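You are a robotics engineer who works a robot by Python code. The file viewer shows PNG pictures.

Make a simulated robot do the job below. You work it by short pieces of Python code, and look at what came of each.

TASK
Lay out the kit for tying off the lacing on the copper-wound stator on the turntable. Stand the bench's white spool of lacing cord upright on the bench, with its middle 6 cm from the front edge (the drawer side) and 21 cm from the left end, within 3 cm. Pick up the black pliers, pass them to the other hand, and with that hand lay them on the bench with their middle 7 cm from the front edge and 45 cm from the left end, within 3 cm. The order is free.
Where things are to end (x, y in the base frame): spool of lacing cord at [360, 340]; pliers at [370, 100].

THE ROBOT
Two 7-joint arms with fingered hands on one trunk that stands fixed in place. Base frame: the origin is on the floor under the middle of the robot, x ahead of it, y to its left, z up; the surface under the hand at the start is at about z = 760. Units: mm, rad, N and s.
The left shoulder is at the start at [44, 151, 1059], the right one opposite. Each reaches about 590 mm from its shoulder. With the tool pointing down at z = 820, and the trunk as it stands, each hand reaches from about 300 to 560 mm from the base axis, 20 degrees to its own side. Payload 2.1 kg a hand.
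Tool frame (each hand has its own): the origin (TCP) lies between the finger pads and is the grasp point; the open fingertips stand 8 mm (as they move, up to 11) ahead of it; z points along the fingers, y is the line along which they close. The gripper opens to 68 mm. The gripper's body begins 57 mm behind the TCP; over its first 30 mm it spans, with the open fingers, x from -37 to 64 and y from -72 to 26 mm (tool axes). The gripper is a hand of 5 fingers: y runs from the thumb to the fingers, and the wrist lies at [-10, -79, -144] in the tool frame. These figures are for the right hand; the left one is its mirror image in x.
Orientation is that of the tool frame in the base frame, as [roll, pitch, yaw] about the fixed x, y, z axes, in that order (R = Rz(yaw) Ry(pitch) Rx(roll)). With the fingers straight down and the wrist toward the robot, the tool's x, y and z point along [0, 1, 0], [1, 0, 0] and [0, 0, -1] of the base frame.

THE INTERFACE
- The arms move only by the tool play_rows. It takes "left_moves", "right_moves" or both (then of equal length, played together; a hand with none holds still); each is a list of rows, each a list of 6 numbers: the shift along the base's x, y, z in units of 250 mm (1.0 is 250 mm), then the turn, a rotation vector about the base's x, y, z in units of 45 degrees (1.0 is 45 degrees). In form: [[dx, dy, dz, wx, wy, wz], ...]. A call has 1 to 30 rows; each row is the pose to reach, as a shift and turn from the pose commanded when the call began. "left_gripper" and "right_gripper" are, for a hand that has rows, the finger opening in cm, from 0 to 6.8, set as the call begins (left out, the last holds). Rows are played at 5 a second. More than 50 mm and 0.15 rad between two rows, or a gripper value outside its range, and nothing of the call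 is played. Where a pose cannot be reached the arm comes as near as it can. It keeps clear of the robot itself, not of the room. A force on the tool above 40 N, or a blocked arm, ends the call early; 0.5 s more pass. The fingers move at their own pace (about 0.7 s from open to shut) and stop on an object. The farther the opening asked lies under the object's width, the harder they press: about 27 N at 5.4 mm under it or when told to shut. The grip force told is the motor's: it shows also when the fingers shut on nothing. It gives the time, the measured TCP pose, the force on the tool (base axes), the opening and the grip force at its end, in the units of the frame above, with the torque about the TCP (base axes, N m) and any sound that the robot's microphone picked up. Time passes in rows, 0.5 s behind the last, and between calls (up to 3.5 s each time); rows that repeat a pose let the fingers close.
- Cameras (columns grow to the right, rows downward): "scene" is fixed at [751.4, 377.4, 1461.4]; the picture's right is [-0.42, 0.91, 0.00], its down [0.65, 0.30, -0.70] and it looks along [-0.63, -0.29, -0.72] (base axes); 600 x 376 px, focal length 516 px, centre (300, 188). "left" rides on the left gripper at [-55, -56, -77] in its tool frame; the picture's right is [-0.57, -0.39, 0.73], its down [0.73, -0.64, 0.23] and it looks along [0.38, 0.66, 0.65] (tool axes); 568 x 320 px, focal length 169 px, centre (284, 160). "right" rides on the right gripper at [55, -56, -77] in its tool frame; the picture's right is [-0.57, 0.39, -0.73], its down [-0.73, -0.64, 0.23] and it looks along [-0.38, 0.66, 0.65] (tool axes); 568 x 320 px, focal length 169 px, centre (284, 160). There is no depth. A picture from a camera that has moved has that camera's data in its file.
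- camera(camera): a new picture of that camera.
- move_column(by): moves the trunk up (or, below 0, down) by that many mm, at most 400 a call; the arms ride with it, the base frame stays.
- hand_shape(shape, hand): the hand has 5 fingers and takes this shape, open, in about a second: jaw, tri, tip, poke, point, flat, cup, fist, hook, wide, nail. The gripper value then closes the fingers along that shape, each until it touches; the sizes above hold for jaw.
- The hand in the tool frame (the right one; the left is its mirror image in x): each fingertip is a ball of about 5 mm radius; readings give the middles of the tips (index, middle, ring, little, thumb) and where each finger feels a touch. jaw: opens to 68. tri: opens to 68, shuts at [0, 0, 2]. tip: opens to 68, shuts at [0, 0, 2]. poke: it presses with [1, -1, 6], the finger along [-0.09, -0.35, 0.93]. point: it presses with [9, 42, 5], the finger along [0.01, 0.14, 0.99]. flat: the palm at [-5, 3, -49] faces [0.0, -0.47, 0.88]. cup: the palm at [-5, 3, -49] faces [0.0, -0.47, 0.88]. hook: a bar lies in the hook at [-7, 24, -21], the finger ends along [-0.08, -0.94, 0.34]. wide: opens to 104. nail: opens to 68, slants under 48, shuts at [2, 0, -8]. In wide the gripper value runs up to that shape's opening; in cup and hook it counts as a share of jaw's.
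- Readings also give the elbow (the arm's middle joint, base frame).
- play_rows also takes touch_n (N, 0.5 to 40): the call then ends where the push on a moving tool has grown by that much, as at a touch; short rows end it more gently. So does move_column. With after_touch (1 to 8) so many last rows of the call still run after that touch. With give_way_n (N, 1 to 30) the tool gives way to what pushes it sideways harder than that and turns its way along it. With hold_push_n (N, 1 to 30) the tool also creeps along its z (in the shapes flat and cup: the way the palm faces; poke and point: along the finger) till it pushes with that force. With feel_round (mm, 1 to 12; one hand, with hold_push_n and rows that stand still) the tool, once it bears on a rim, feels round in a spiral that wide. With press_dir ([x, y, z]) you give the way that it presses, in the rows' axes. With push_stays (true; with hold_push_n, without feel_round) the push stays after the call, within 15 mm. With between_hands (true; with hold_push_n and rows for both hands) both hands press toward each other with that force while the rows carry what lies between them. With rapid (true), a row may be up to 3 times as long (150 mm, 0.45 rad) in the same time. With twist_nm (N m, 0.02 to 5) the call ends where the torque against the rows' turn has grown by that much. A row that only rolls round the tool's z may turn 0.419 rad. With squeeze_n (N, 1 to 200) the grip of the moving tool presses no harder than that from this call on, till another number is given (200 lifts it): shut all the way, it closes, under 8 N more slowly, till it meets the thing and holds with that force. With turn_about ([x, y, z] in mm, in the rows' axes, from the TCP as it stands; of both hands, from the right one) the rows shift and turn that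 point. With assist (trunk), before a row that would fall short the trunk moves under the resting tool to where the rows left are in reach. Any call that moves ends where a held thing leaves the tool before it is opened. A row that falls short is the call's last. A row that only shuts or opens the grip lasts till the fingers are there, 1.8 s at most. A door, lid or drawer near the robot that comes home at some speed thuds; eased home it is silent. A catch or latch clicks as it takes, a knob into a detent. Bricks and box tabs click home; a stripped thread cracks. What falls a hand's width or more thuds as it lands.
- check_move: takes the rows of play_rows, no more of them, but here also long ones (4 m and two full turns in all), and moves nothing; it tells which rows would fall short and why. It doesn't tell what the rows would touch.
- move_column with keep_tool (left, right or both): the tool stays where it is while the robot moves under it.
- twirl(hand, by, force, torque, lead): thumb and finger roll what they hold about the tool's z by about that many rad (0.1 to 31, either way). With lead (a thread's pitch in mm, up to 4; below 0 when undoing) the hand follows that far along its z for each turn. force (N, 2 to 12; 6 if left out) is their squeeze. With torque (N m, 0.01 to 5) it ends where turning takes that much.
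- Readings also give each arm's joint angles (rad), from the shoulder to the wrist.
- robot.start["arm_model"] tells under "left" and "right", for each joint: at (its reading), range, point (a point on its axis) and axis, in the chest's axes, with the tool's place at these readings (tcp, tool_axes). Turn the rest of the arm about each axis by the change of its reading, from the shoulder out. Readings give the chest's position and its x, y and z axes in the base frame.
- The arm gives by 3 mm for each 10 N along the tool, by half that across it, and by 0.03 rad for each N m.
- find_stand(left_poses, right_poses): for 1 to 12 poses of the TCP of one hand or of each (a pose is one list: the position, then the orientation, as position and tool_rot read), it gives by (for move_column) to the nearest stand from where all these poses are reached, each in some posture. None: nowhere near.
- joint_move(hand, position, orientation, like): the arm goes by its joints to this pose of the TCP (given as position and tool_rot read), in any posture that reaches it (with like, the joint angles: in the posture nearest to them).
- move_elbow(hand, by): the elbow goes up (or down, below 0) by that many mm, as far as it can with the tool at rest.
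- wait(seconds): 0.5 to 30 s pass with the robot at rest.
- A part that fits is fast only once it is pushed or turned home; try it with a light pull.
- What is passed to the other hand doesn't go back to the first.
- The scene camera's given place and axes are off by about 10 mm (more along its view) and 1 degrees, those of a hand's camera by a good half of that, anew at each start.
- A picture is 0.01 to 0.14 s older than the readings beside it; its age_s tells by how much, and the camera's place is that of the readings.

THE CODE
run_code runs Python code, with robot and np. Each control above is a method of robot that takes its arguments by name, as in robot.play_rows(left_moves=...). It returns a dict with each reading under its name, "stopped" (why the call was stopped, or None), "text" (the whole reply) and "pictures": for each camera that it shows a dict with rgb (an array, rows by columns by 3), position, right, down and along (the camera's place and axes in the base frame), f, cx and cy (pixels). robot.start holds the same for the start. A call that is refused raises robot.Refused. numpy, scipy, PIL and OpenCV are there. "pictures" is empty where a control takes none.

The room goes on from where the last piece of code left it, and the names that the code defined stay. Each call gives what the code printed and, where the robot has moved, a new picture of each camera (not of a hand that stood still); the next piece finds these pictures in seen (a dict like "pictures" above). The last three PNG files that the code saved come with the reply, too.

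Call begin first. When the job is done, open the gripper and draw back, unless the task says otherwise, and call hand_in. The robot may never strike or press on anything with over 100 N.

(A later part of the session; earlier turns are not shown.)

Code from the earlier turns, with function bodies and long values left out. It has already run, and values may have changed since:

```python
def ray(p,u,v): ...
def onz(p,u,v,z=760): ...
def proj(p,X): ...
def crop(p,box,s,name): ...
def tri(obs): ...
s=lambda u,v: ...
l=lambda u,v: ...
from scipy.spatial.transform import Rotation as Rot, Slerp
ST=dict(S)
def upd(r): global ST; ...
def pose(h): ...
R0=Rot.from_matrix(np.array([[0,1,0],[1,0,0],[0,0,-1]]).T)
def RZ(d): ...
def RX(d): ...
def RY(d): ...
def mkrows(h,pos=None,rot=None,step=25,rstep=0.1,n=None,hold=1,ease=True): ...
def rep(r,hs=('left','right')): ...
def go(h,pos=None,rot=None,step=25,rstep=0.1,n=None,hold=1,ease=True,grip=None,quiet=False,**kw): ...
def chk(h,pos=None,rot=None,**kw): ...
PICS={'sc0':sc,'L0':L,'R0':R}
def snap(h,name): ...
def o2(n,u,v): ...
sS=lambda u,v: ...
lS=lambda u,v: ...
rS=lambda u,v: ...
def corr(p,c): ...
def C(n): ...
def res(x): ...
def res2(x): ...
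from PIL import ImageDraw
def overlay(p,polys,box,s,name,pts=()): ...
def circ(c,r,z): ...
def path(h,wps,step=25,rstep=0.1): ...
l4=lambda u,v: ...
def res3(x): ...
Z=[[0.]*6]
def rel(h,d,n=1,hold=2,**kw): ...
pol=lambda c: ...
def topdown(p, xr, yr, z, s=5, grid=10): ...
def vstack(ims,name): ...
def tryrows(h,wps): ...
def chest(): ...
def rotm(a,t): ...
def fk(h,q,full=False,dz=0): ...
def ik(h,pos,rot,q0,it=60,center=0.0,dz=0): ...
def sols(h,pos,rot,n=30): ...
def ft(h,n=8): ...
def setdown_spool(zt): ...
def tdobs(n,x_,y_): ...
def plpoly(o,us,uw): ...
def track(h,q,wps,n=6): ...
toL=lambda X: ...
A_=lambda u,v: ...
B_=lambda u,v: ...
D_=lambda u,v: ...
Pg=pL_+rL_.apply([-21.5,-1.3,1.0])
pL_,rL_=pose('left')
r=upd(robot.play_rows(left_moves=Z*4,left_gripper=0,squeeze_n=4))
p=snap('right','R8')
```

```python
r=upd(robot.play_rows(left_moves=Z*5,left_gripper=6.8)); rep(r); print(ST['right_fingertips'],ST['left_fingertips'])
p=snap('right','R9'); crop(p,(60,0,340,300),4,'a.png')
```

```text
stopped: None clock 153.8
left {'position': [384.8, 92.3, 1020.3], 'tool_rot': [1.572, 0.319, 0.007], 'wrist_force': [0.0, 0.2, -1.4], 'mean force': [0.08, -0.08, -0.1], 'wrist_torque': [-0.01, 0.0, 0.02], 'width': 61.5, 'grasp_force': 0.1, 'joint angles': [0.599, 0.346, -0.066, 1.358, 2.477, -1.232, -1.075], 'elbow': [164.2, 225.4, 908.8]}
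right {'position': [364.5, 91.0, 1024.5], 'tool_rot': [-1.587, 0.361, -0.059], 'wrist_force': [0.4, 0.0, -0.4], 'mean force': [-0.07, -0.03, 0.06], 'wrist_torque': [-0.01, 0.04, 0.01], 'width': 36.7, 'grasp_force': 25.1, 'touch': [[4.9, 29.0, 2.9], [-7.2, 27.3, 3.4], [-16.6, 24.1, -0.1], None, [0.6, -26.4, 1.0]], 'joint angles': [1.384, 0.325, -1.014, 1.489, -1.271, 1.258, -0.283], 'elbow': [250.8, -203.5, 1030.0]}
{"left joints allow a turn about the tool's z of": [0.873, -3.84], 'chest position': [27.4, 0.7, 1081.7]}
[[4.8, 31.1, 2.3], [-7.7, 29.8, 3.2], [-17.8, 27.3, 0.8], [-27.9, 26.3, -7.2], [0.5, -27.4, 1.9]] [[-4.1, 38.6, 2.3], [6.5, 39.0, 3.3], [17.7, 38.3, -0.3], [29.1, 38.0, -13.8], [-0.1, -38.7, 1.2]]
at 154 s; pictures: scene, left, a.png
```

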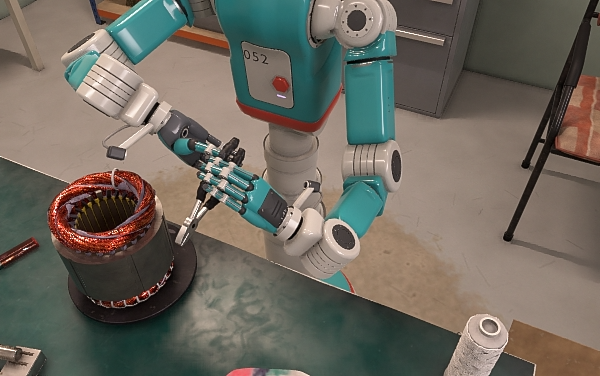

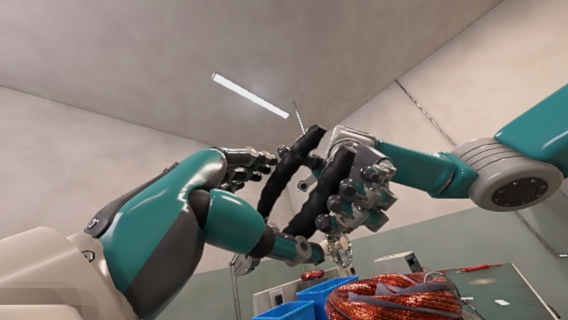

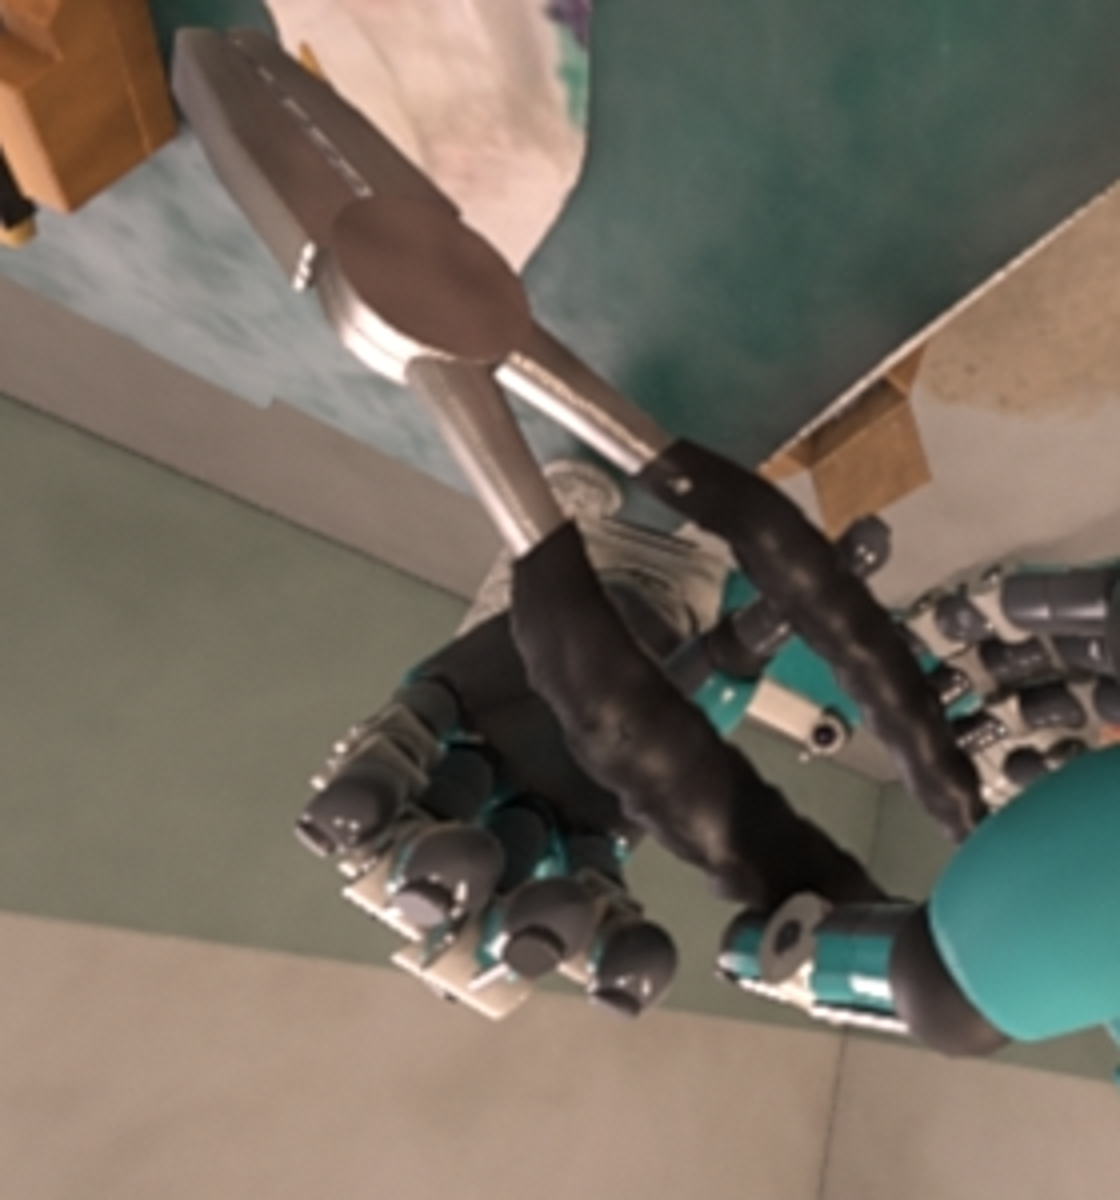

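```python
r=rel('left',[0,24,0],n=6,hold=2,touch_n=4); rep(r)
if r['stopped'] is None:
    r=go('left',pose('left')[0]+[0,110,10],None,step=20,hold=2); print(r['right_mean force'],r['right_touch'])
p=snap('right','R10'); snap('left','L25'); snap('scene','sc10')
crop(p,(60,0,340,300),4,'a.png')
```

```text
stopped: None clock 158.5
left {'position': [384.1, 114.6, 1019.9], 'tool_rot': [1.572, 0.319, 0.007], 'wrist_force': [-0.4, -0.1, 0.1], 'mean force': [-0.04, -0.07, 0.0], 'wrist_torque': [0.01, 0.04, 0.0], 'width': 61.5, 'grasp_force': 0.0, 'joint angles': [0.611, 0.387, -0.028, 1.304, 2.503, -1.3, -1.061], 'elbow': [164.1, 230.8, 914.2]}
right {'position': [364.4, 91.1, 1024.5], 'tool_rot': [-1.587, 0.361, -0.059], 'wrist_force': [-0.3, 0.0, -0.5], 'mean force': [0.18, -0.11, 0.0], 'wrist_torque': [0.01, 0.06, -0.01], 'width': 36.7, 'grasp_force': 25.3, 'touch': [[4.0, 28.8, 2.0], [-6.6, 27.7, 2.3], [-18.0, 25.3, 0.9], None, [-2.0, -25.3, 1.3]], 'joint angles': [1.384, 0.325, -1.014, 1.489, -1.271, 1.258, -0.283], 'elbow': [250.8, -203.5, 1030.0]}
{"left joints allow a turn about the tool's z of": [0.698, -3.665], 'chest position': [27.7, 1.6, 1080.2]}
stopped: None clock 161.2
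left {'position': [384.6, 224.5, 1028.4], 'tool_rot': [1.572, 0.319, 0.006], 'wrist_force': [-0.1, 0.1, -0.5], 'mean force': [-0.23, -0.13, 0.12], 'wrist_torque': [0.02, 0.02, -0.02], 'width': 61.5, 'grasp_force': 0.0, 'joint angles': [0.848, 0.548, 0.152, 0.78, 2.48, -1.73, -0.984], 'elbow': [188.8, 269.7, 962.2]}
{"left joints allow a turn about the tool's z of": [0.175, -2.967], 'chest position': [27.4, 1.3, 1081.5]}
[-0.22, 0.33, 0.19] [[4.2, 28.4, 2.1], [-6.0, 27.2, 1.7], [-17.4, 24.4, 0.2], None, [0.4, -24.9, 0.9]]
at 162 s; pictures: scene, left, a.png
```

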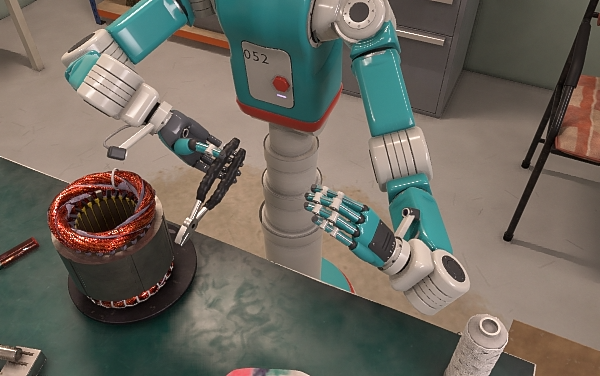

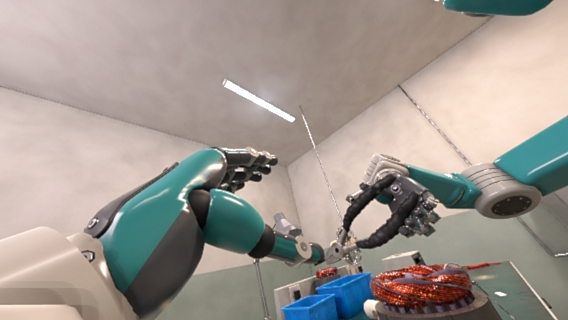

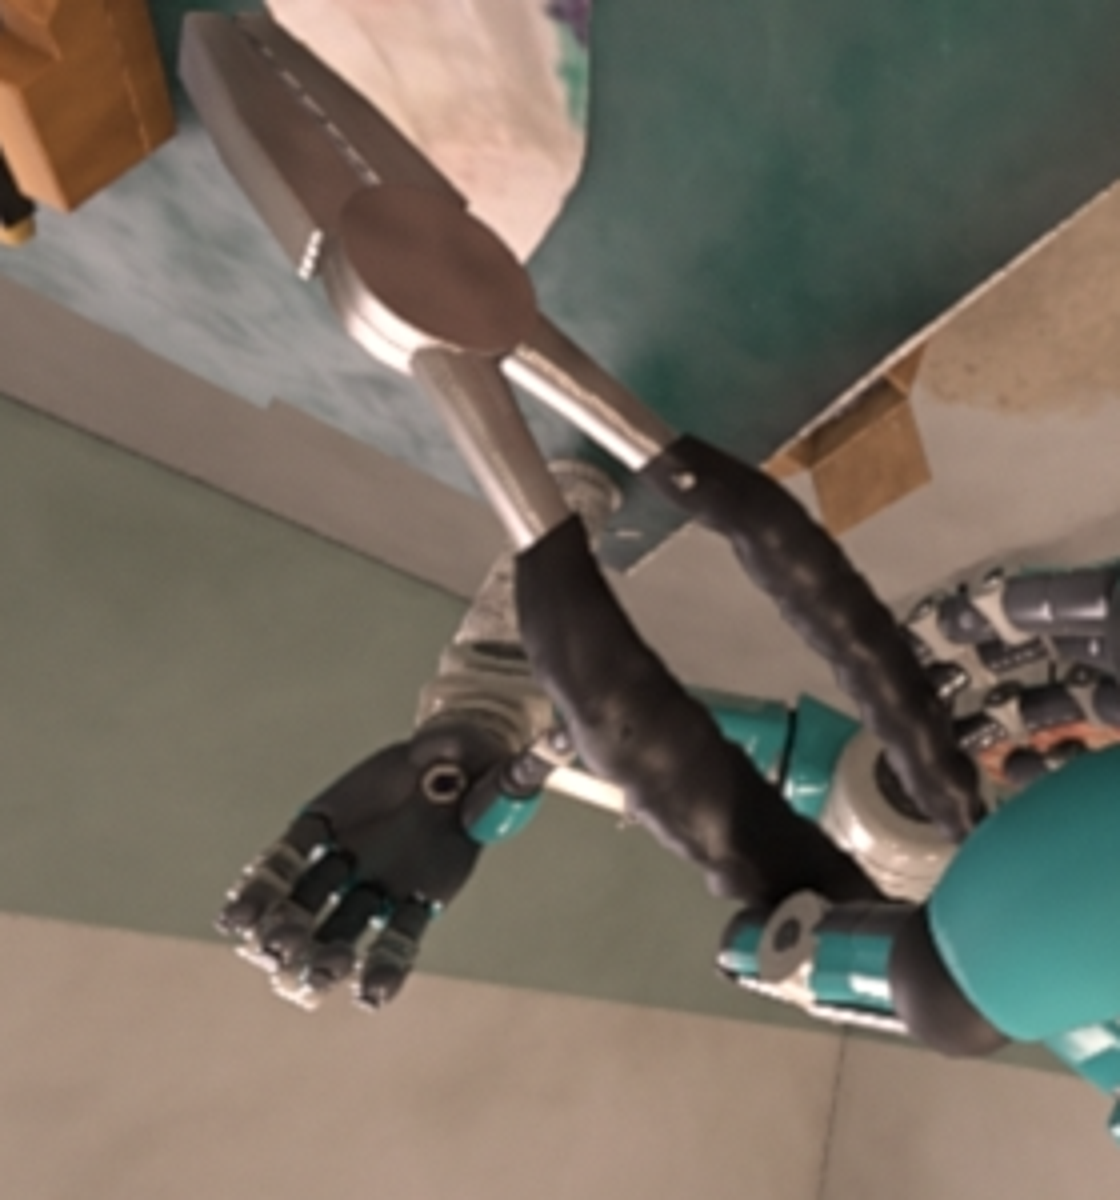

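```python
r=go('left',[375,215,1070],None,step=25,hold=0,quiet=True,squeeze_n=200)
r=go('left',[350,330,1030],RZ(-15)*R0,step=25,rstep=0.12,hold=0)
Rd=RZ(10)*R0
p0,r0=pose('right');w=(Rd*r0.inv()).as_rotvec();print(np.degrees(np.linalg.norm(w)))
pe=np.array([368,85,980.])
for t in np.linspace(0,1,7):
    rr=Rot.from_rotvec(w*t)*r0;pp=p0+(pe-p0)*t;print('wr',pp+rr.apply([-10,-79,-144]),'cam',pp+rr.apply([55,-56,-77]),'nose',pp+rr.apply([112,0,0]))
tryrows('right',[(pe,Rd),([376,70,800],Rd),([376,68,767],Rd)])
```

```text
stopped: None clock 170.0
left {'position': [349.6, 331.3, 1029.4], 'tool_rot': [3.139, 0.006, 1.302], 'wrist_force': [-0.8, 0.6, 0.5], 'wrist_torque': [0.01, 0.0, 0.0], 'width': 61.5, 'grasp_force': 0.1, 'joint angles': [0.962, 1.333, -0.264, 1.639, 1.499, -1.541, -0.089], 'elbow': [101.6, 362.8, 1059.8]}
{"left joints allow a turn about the tool's z of": [1.047, -1.222], 'chest position': [25.6, 2.7, 1081.7]}
140.74468126887348
wr [ 374.42  -51.89 1105.01] cam [ 430.56   11.52 1059.52] nose [468.1   85.52 985.84]
wr [ 387.72  -33.42 1123.43] cam [ 436.87   37.55 1081.11] nose [ 473.88  109.92 1005.57]
wr [ 388.19   -9.23 1139.87] cam [ 428.12   67.29 1097.53] nose [ 465.55  137.74 1020.4 ]
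wr [ 375.87   16.47 1150.37] cam [ 405.87   95.64 1104.81] nose [ 444.6   164.2  1026.63]
wr [ 352.93   39.26 1151.95] cam [ 373.93  117.72 1100.51] nose [ 414.63  184.74 1021.99]
wr [ 323.27   55.19 1143.09] cam [ 337.7   129.71 1084.09] nose [ 380.7   195.77 1005.98]
wr [ 291.94   61.43 1124.  ] cam [ 303.3   129.44 1057.  ] nose [348.55 195.3  980.  ]
right every row is in reach
right fingertips at the last pose, as now bent (base frame): [[407.0, 76.0, 765.0], [407.0, 65.0, 765.0], [406.0, 54.0, 767.0], [407.0, 45.0, 775.0], [350.0, 62.0, 764.0]]
at 170 s; pictures: scene, left
```

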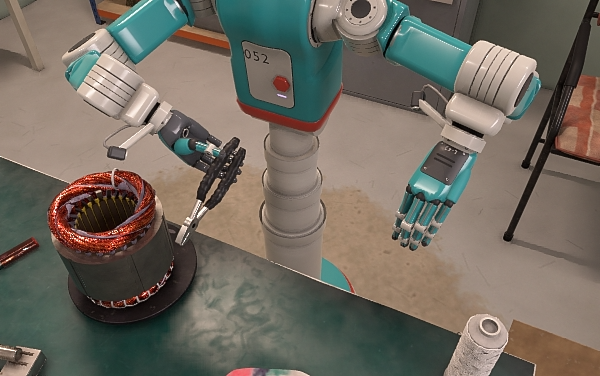

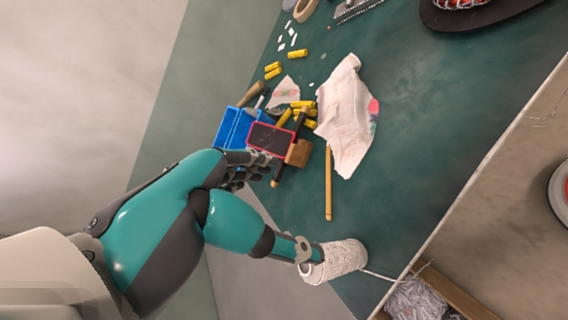

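```python
pe=np.array([368,85,960.])
r=go('right',(p0+pe)/2+[0,0,10],Rot.from_rotvec(w/2)*r0,step=20,rstep=0.1,hold=0)
if r['stopped'] is None: r=go('right',pe,Rd,step=20,rstep=0.1,hold=1)
p=snap('right','R11'); snap('left','L26'); snap('scene','sc11')
crop(p,(60,0,340,300),4,'a.png')
```

```text
stopped: None clock 176.1
right {'position': [366.4, 88.8, 1001.7], 'tool_rot': [-2.272, -0.213, 0.764], 'wrist_force': [0.3, 0.6, 0.3], 'wrist_torque': [-0.1, 0.08, 0.0], 'width': 36.7, 'grasp_force': 25.5, 'touch': [[4.9, 29.2, 3.2], [-6.4, 27.2, 2.0], [-17.6, 24.5, 0.0], None, [0.2, -26.4, 1.2]], 'joint angles': [1.686, 0.084, -1.244, 1.194, -1.538, 1.606, -1.243], 'elbow': [261.4, -147.6, 1096.4]}
{"right joints allow a turn about the tool's z of": [0.524, -1.571], 'chest position': [25.7, 3.1, 1081.7]}
stopped: stopped in row 9 (right hand): the held thing left the tool; the commanded pose is now the measured one clock 178.4
right {'position': [366.8, 86.1, 984.6], 'tool_rot': [-2.668, -0.226, 1.2], 'wrist_force': [-0.3, 0.4, -0.5], 'wrist_torque': [0.01, 0.01, 0.03], 'width': 0.2, 'grasp_force': 0.1, 'joint angles': [1.745, 0.063, -1.381, 1.337, -1.733, 1.564, -1.485], 'elbow': [259.1, -140.0, 1101.7]}
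{"right joints allow a turn about the tool's z of": [0.698, -1.222], 'chest position': [25.5, 3.0, 1081.7], 'heard': 'thud', 'stopped in row 9 (right hand)': 'the held thing left the tool; the commanded pose is now the measured one'}
at 179 s; pictures: scene, right, a.png
```

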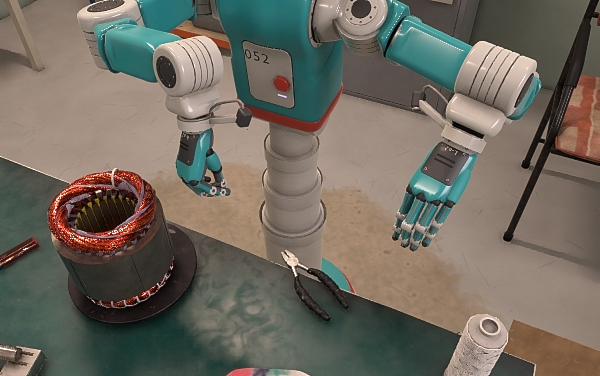

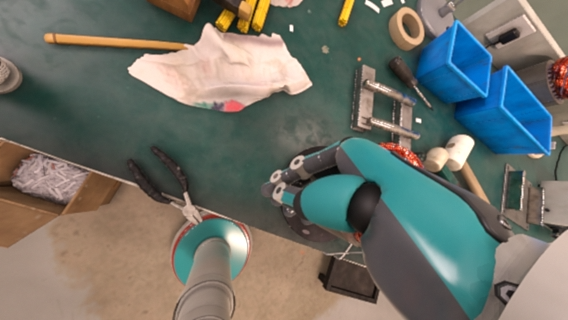

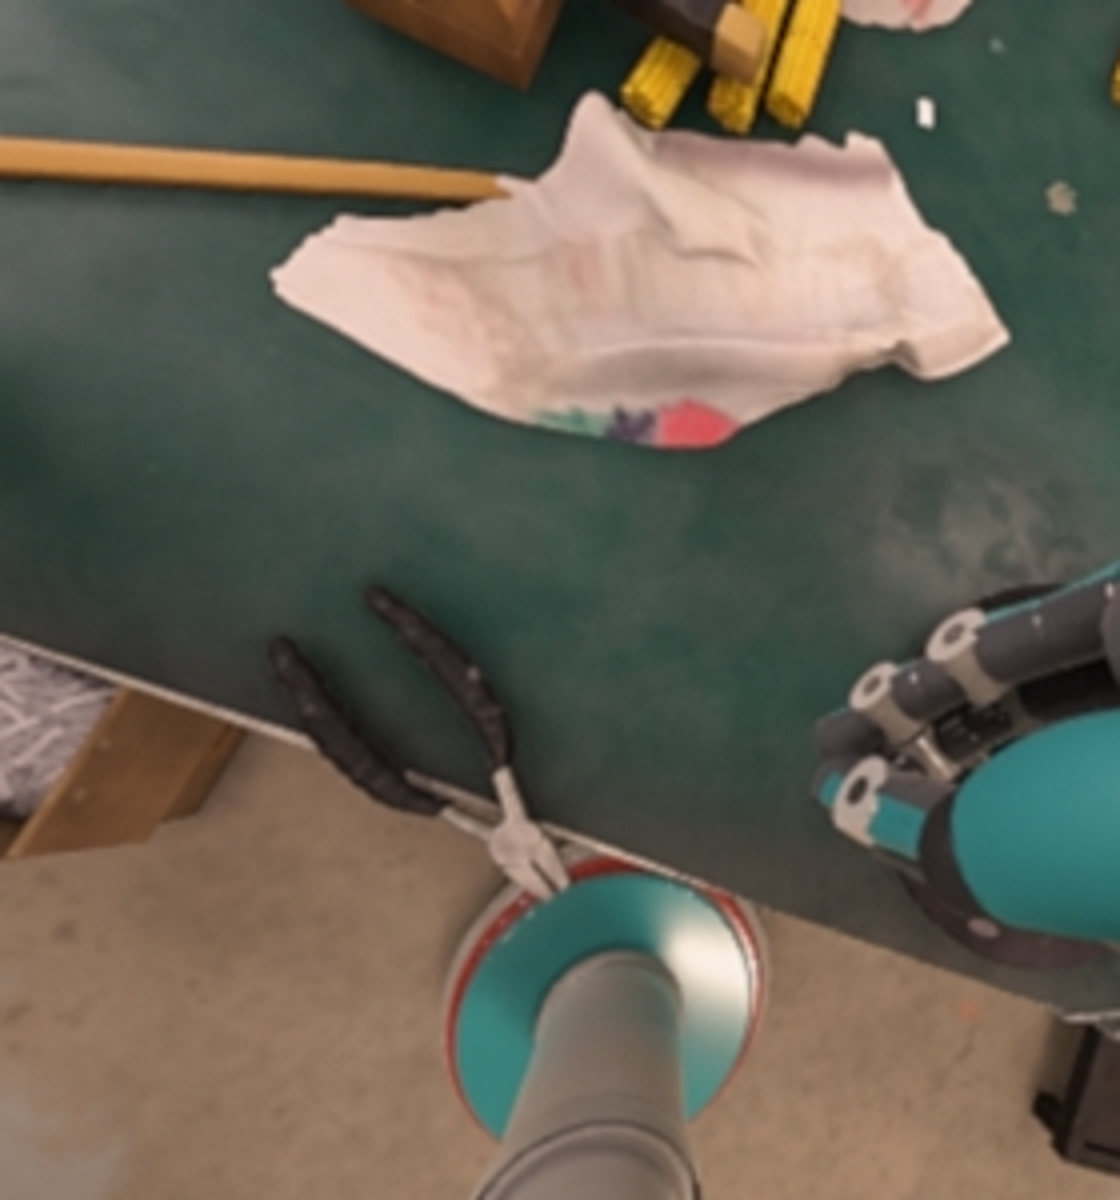

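```python
r=upd(robot.wait(seconds=1.5)); print(r.get('heard'))
snap('right','R12'); snap('left','L27'); snap('scene','sc12')
vstack([topdown(C(n),(250,380),(100,300),767,s=4) for n in ['R12','L27','sc12']],'a.png')
crop(PICS['sc12'],(250,230,400,340),7,'b.png'); crop(PICS['L27'],(330,0,568,240),4,'c.png')
```

```text
None
at 183 s; pictures: scene, a.png, b.png, c.png
```

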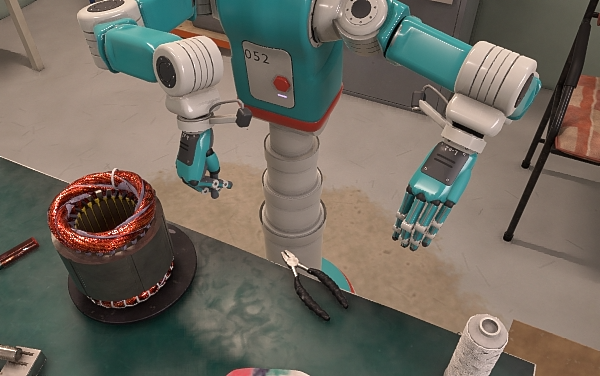

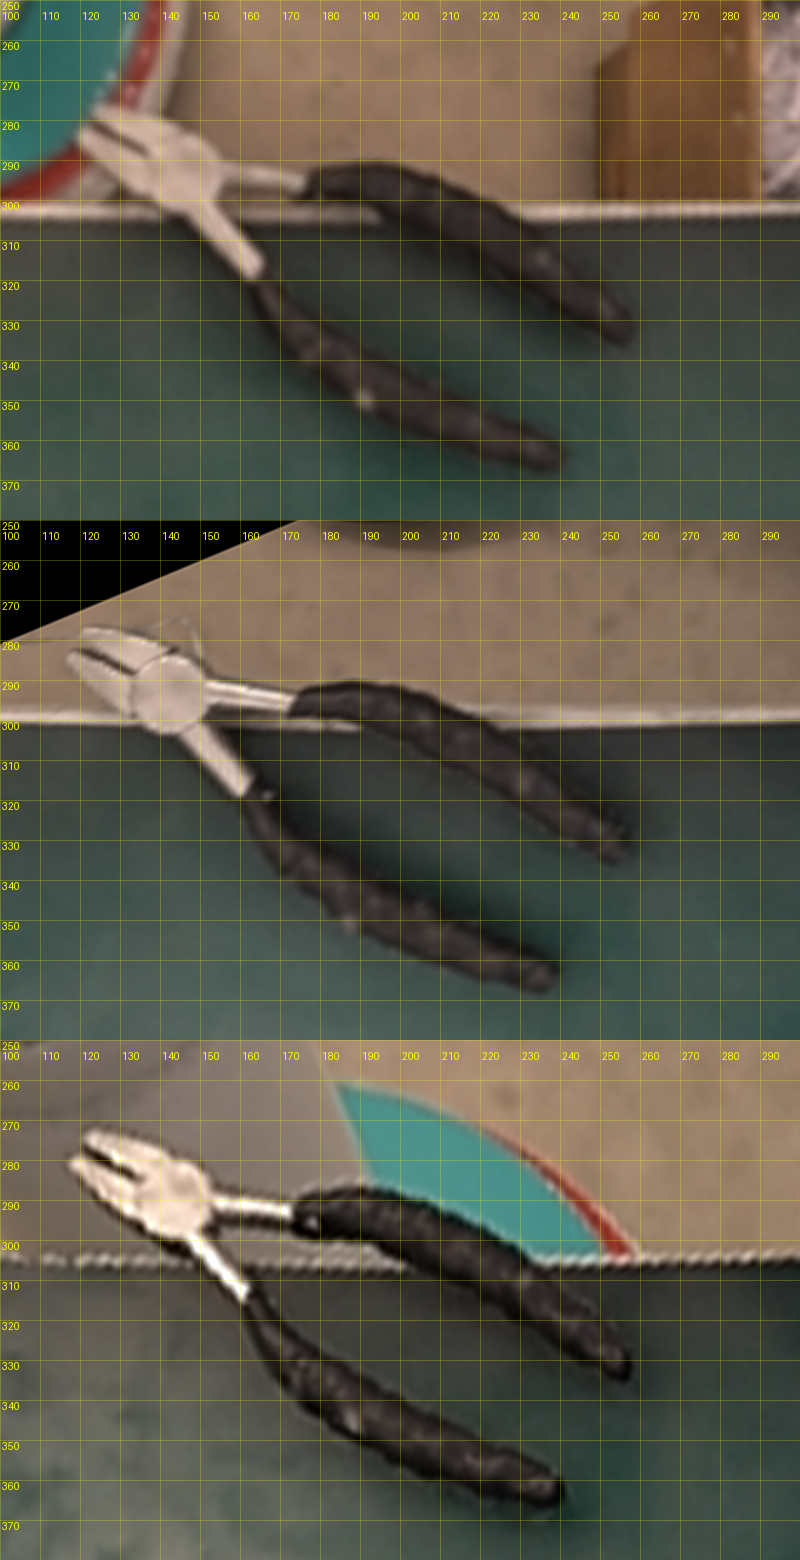

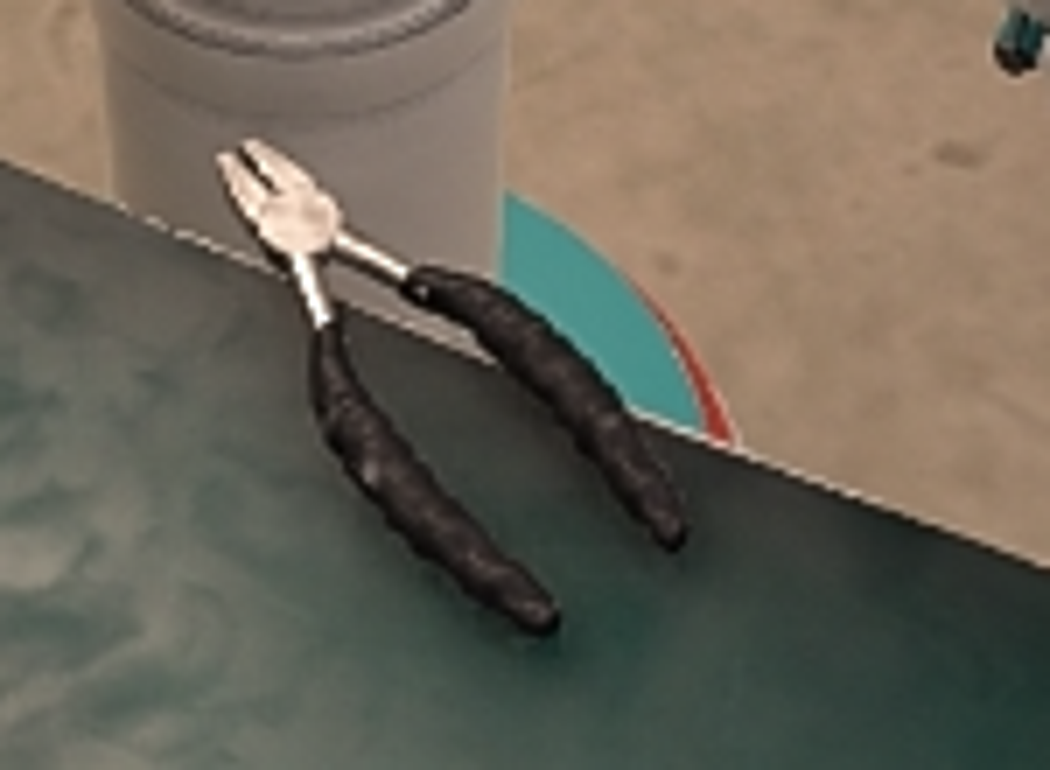

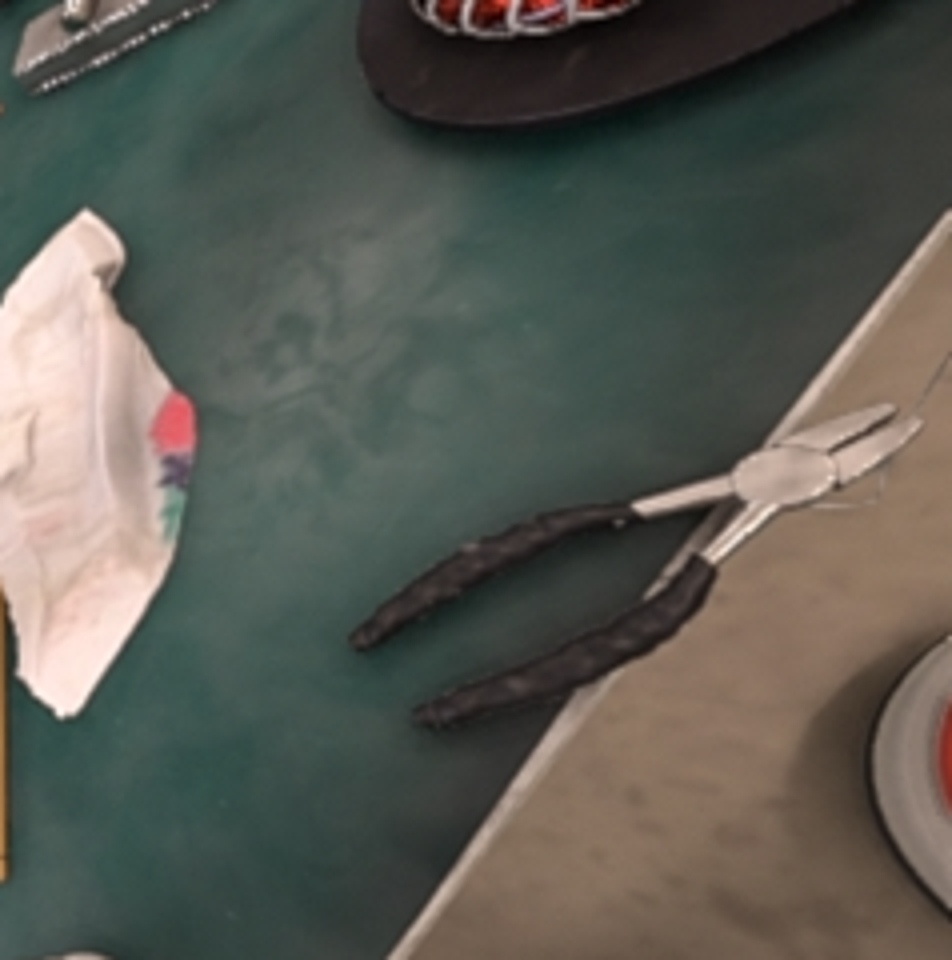

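```python
def fs(pos,rot):
    r=robot.find_stand(right_poses=[[float(a) for a in list(pos)+list(rot.as_euler('xyz'))]]); return r['text'][:160].replace('\n',' | ')
tm=np.array([348,248.5,0]); ua=np.array([-55,-105.5,0]);ua/=np.linalg.norm(ua)
for s_ in (60,119):
    for yaw in (-27.5,0,30):
        print(s_,yaw,(tm+ua*s_).round(),fs(tm+ua*s_+[0,0,768],RZ(yaw)*R0))
for pos,yaw in [([270,150,768],30),([270,150,768],60),([270,150,768],90),([285,190,768],60),([285,190,768],90),([350,150,768],60),([350,190,768],20),([350,190,768],45),([360,150,768],10)]:
    print(pos,yaw,fs(pos,RZ(yaw)*R0))
```

```text
60 -27.5 [320. 195.   0.] by: None
60 0 [320. 195.   0.] by: None
60 30 [320. 195.   0.] by: -200.0
119 -27.5 [293. 143.   0.] by: None
119 0 [293. 143.   0.] by: -100.0
119 30 [293. 143.   0.] by: -100.0
[270, 150, 768] 30 by: -100.0
[270, 150, 768] 60 by: -100.0
[270, 150, 768] 90 by: -100.0
[285, 190, 768] 60 by: -100.0
[285, 190, 768] 90 by: -200.0
[350, 150, 768] 60 by: -200.0
[350, 190, 768] 20 by: -200.0
[350, 190, 768] 45 by: -200.0
[360, 150, 768] 10 by: -200.0
at 186 s; pictures: scene
```

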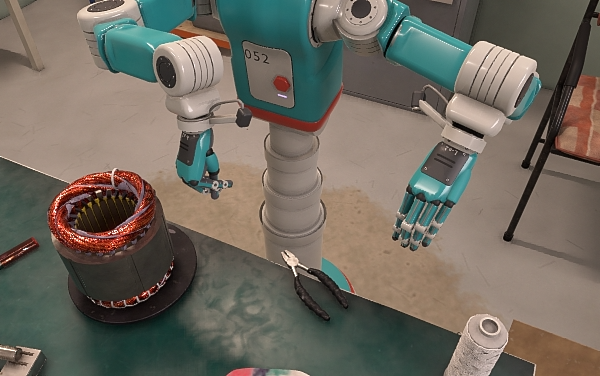

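```python
r=upd(robot.play_rows(right_moves=Z*3,right_gripper=6.8,squeeze_n=200))
r=upd(robot.hand_shape(shape='point',hand='right')); print(r['right_fingertips'],r['right_width'])
tipo=np.array(r['right_fingertips'][0])
def tcp_for(tip,Rm): return np.array(tip,float)-Rm.apply(tipo)
for yaw in (45,60,75):
    Rq=RZ(yaw)*R0;print('yaw',yaw,'wrist',tcp_for([317,188,767],Rq)+Rq.apply([-10,-79,-144]),tcp_for([365,130,767],Rq)+Rq.apply([-10,-79,-144]))
    tryrows('right',[(tcp_for([330,170,930],Rq),Rq),(tcp_for([317,188,820],Rq),Rq),(tcp_for([317,188,767],Rq),Rq),(tcp_for([360,160,767],Rq),Rq),(tcp_for([370,110,767],Rq),Rq)])
```

```text
[[9.1, 42.9, -0.9], [-7.6, -3.7, -35.9], [-16.2, -6.6, -38.5], [-24.7, -7.2, -40.0], [11.4, 21.3, -18.0]] 0.0
yaw 45 wrist [244.31  88.3  910.1 ] [292.31  30.3  910.1 ]
right every row is in reach
right fingertips at the last pose, as now bent (base frame): [[369.0, 109.0, 766.0], [348.0, 65.0, 803.0], [353.0, 57.0, 805.0], [359.0, 50.0, 808.0], [352.0, 96.0, 784.0]]
yaw 60 wrist [272.59  72.88 910.1 ] [320.59  14.88 910.1 ]
right every row is in reach
right fingertips at the last pose, as now bent (base frame): [[369.0, 109.0, 766.0], [361.0, 61.0, 803.0], [367.0, 54.0, 806.0], [374.0, 50.0, 809.0], [356.0, 92.0, 784.0]]
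yaw 75 wrist [303.9   65.31 910.1 ] [351.9    7.31 910.1 ]
right right hand would fall short: row 4, 5 (row 4: joint 7 at its end (1 is at the shoulder); short by 45.0 mm and 0.0 rad; another posture of the arm reaches the last pose; with assist the robot looks for a place from which the rows are in reach)
right fingertips at the last pose, as now bent (base frame): [[370.0, 109.0, 766.0], [374.0, 60.0, 803.0], [382.0, 56.0, 806.0], [389.0, 53.0, 809.0], [361.0, 89.0, 784.0]]
at 192 s; pictures: scene, right
```

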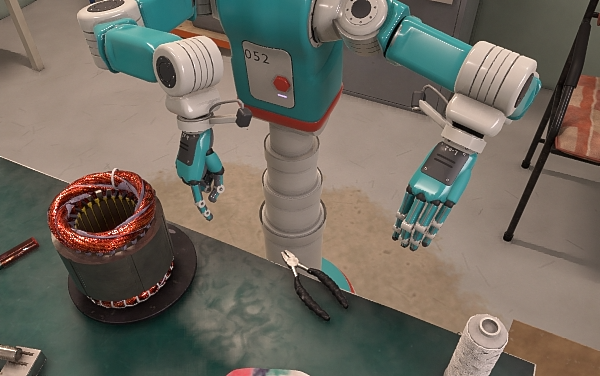

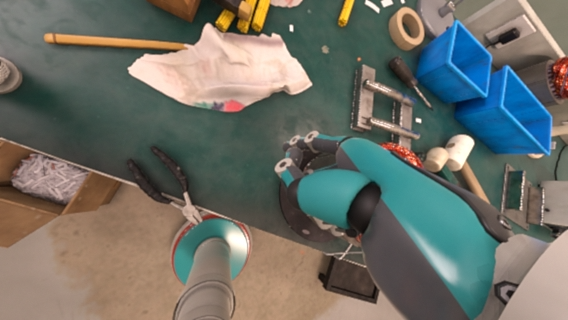

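```python
Rq=RZ(45)*R0
def tip(): 
    p_,r_=pose('right'); return p_+r_.apply(ST['right_fingertips'][0])
r=go('right',tcp_for([335,165,930],Rq),Rq,step=20,rstep=0.1,hold=0,quiet=True)
r=go('right',tcp_for([320,188,800],Rq),Rq,step=14,hold=2,); print('tip',tip())
snap('right','R13'); snap('left','L28'); snap('scene','sc13')
ims=[]
for n in ['R13','L28','sc13']:
    im=topdown(C(n),(260,380),(100,280),767,s=4);d=ImageDraw.Draw(im);t=tip();u,v=(t[1]-100)*4,(t[0]-260)*4;d.ellipse([u-20,v-20,u+20,v+20],outline=(255,0,255));ims.append(im)
vstack(ims,'a.png')
overlay(C('R13'),[],(130,60,350,260),5,'b.png',pts=[tip(),tip()*[1,1,0]+[0,0,767]])
```

```text
stopped: None clock 201.2
right {'position': [294.8, 151.7, 799.4], 'tool_rot': [-3.141, -0.005, 2.36], 'wrist_force': [0.3, 0.0, 0.0], 'mean force': [0.14, 0.2, -0.16], 'wrist_torque': [0.01, -0.02, 0.0], 'width': 63.3, 'grasp_force': 0.1, 'joint angles': [1.19, -0.047, -1.696, 1.529, -2.59, 1.059, -2.124], 'elbow': [233.2, -114.0, 977.4]}
{"right joints allow a turn about the tool's z of": [1.047, -0.524], 'chest position': [26.5, 2.6, 1082.6]}
tip [316.02 187.13 799.93]
at 202 s; pictures: scene, right, a.png, b.png
```

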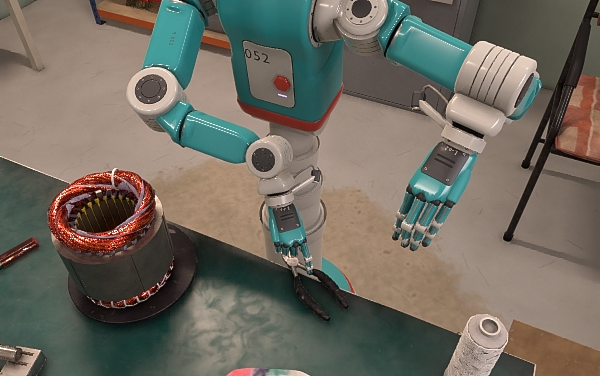

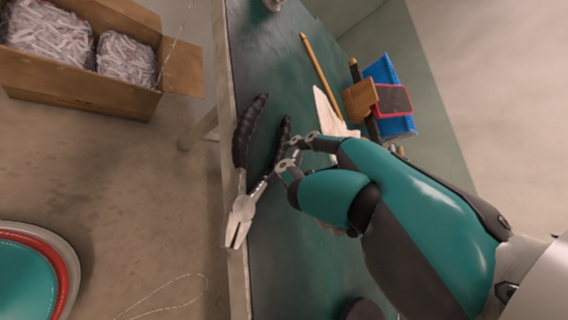

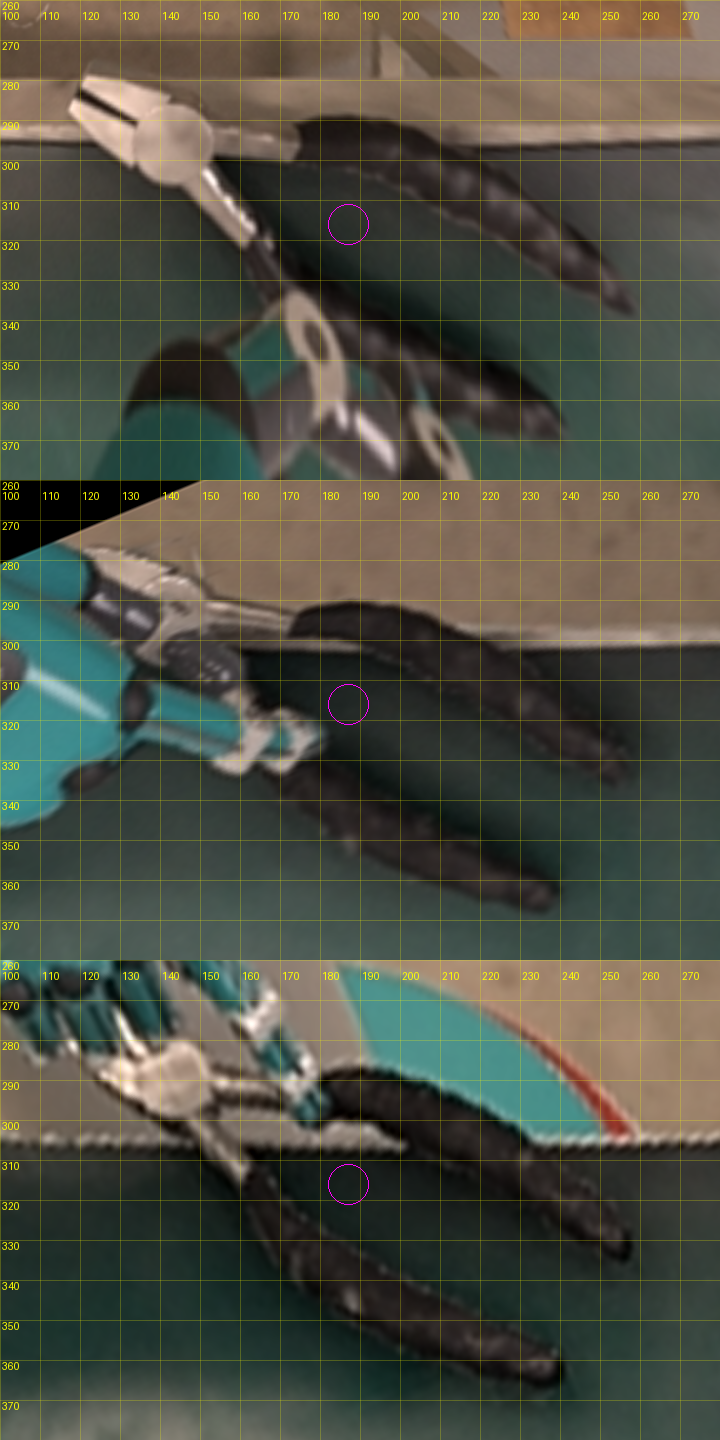

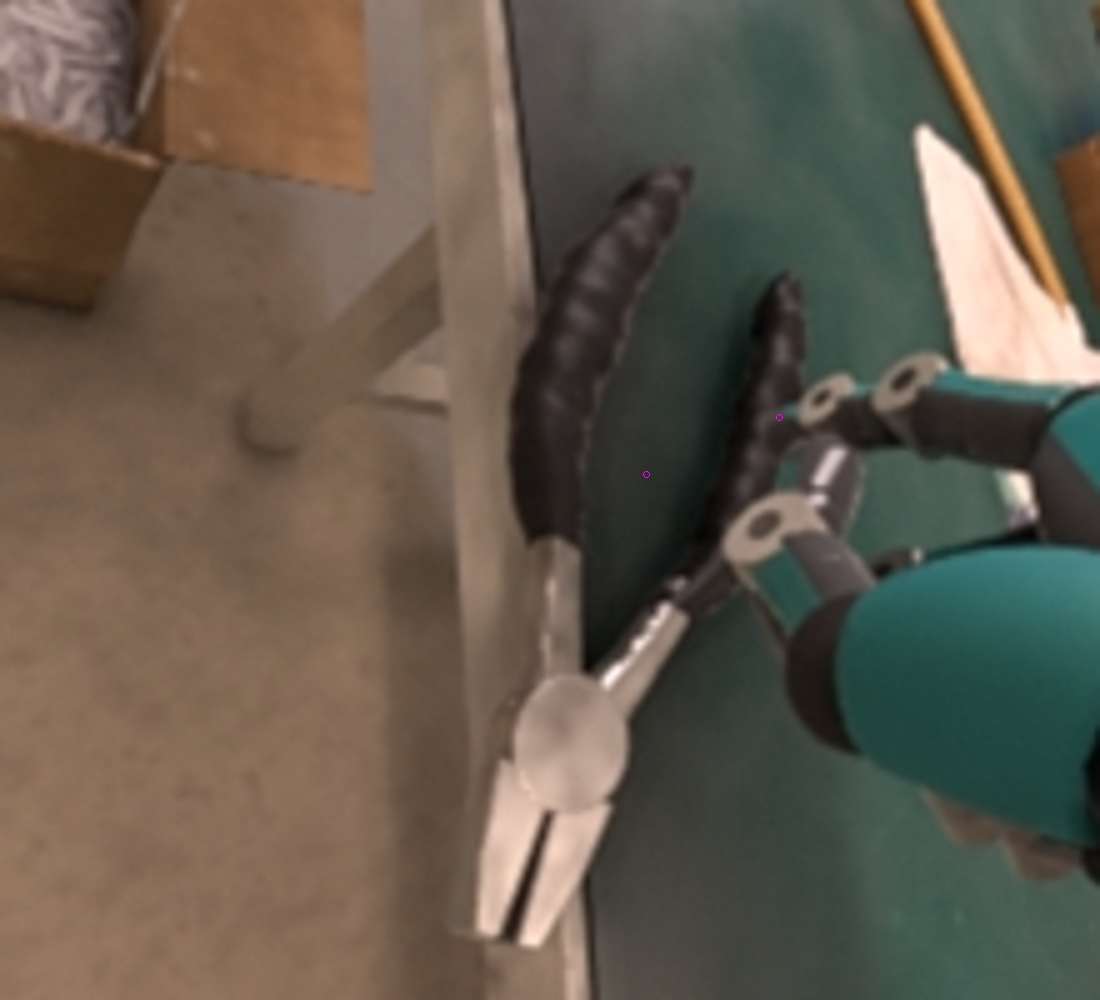

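```python
t=tip(); r=rel('right',np.array([317,184,778])-t,n=5,hold=1,touch_n=2); print(r['stopped'],tip(),r.get('right_touch'))
if r['stopped'] is None:
    t=tip(); r=rel('right',[0,0,767-t[2]],n=6,hold=2,touch_n=2); print(r['stopped'],tip(),r.get('right_touch'),r['right_mean force'] if 'right_mean force' in r else '')
p=snap('right','R14'); crop(p,(130,60,350,260),5,'b.png'); p=snap('scene','sc14'); crop(p,(250,220,400,340),7,'a.png')
```

```text
None [318.62 182.63 776.93] None
None [317.72 182.63 768.43] None [-0.21, -0.01, 0.01]
at 208 s; pictures: scene, right, b.png, a.png
```

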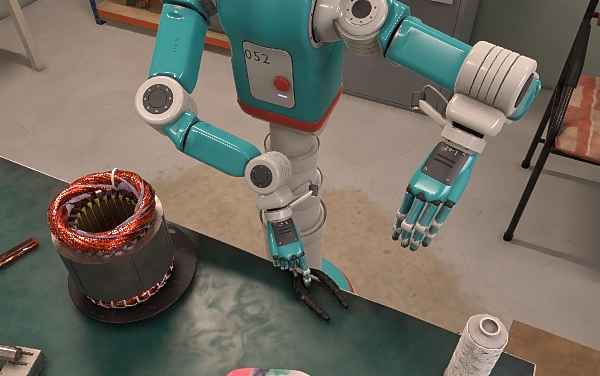

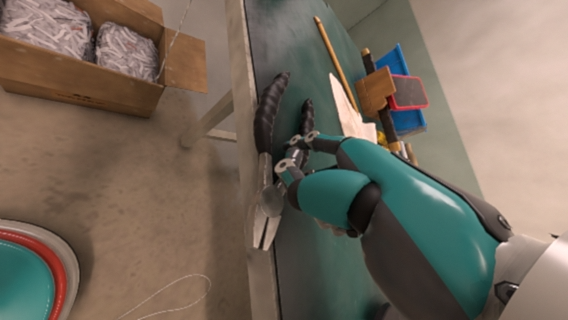

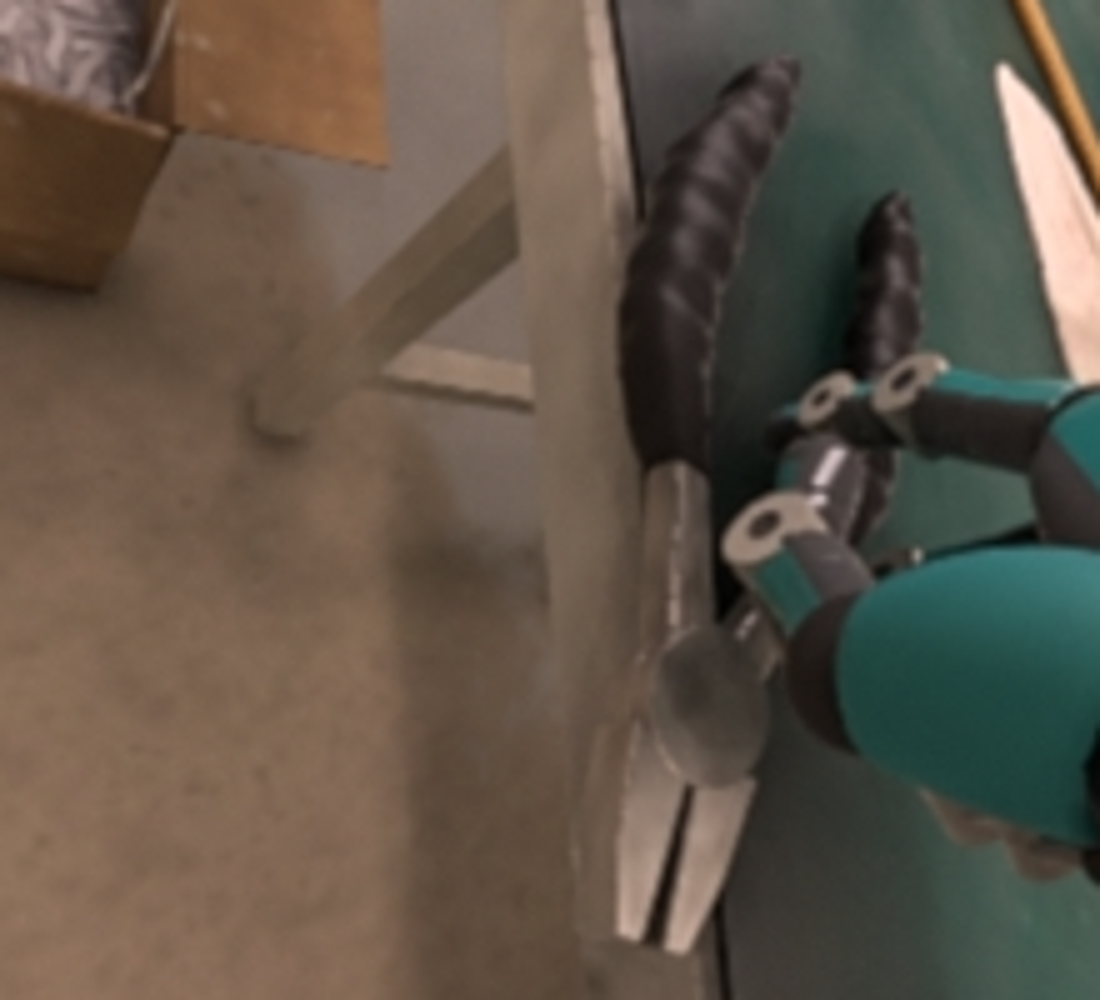

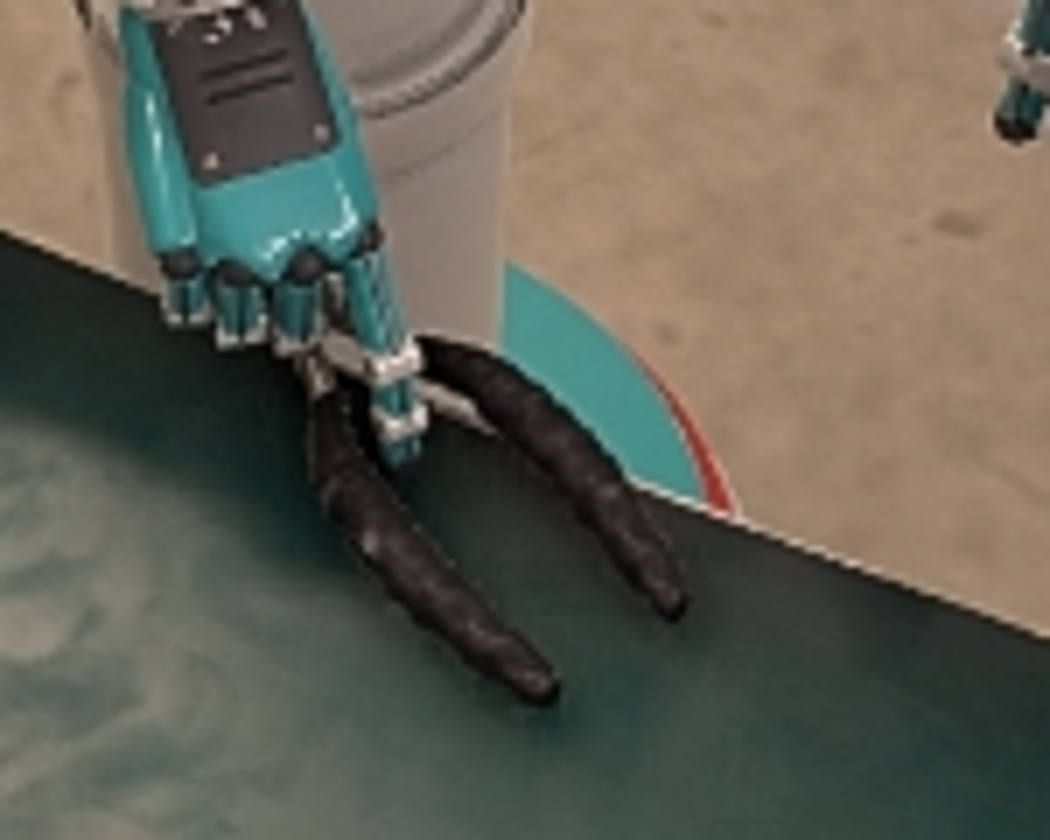

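```python
r=rel('right',[0,-3,-1.5],n=1,hold=1,touch_n=3); print(tip())
r=rel('right',[35,-8,0],n=12,hold=2,touch_n=6); print(r['stopped'],tip(),r.get('right_touch'),r.get('right_mean force'),r.get('heard'))
def look(tag,xr=(270,450),yr=(30,290)):
    snap('left','L'+tag); snap('scene','sc'+tag); ims=[]
    for n in ['L'+tag,'sc'+tag]:
        im=topdown(C(n),xr,yr,767,s=3.5);d=ImageDraw.Draw(im);t=tip();u,v=(t[1]-yr[0])*3.5,(t[0]-xr[0])*3.5;d.ellipse([u-17,v-17,u+17,v+17],outline=(255,0,255));ims.append(im)
    vstack(ims,'a.png')
look('30')
```

```text
[317.12 179.83 766.83]
None [353.05 171.28 766.43] [[5.2, 40.6, -3.3], None, None, None, None] [-0.84, 0.51, 0.04] None
at 214 s; pictures: scene, right, a.png
```

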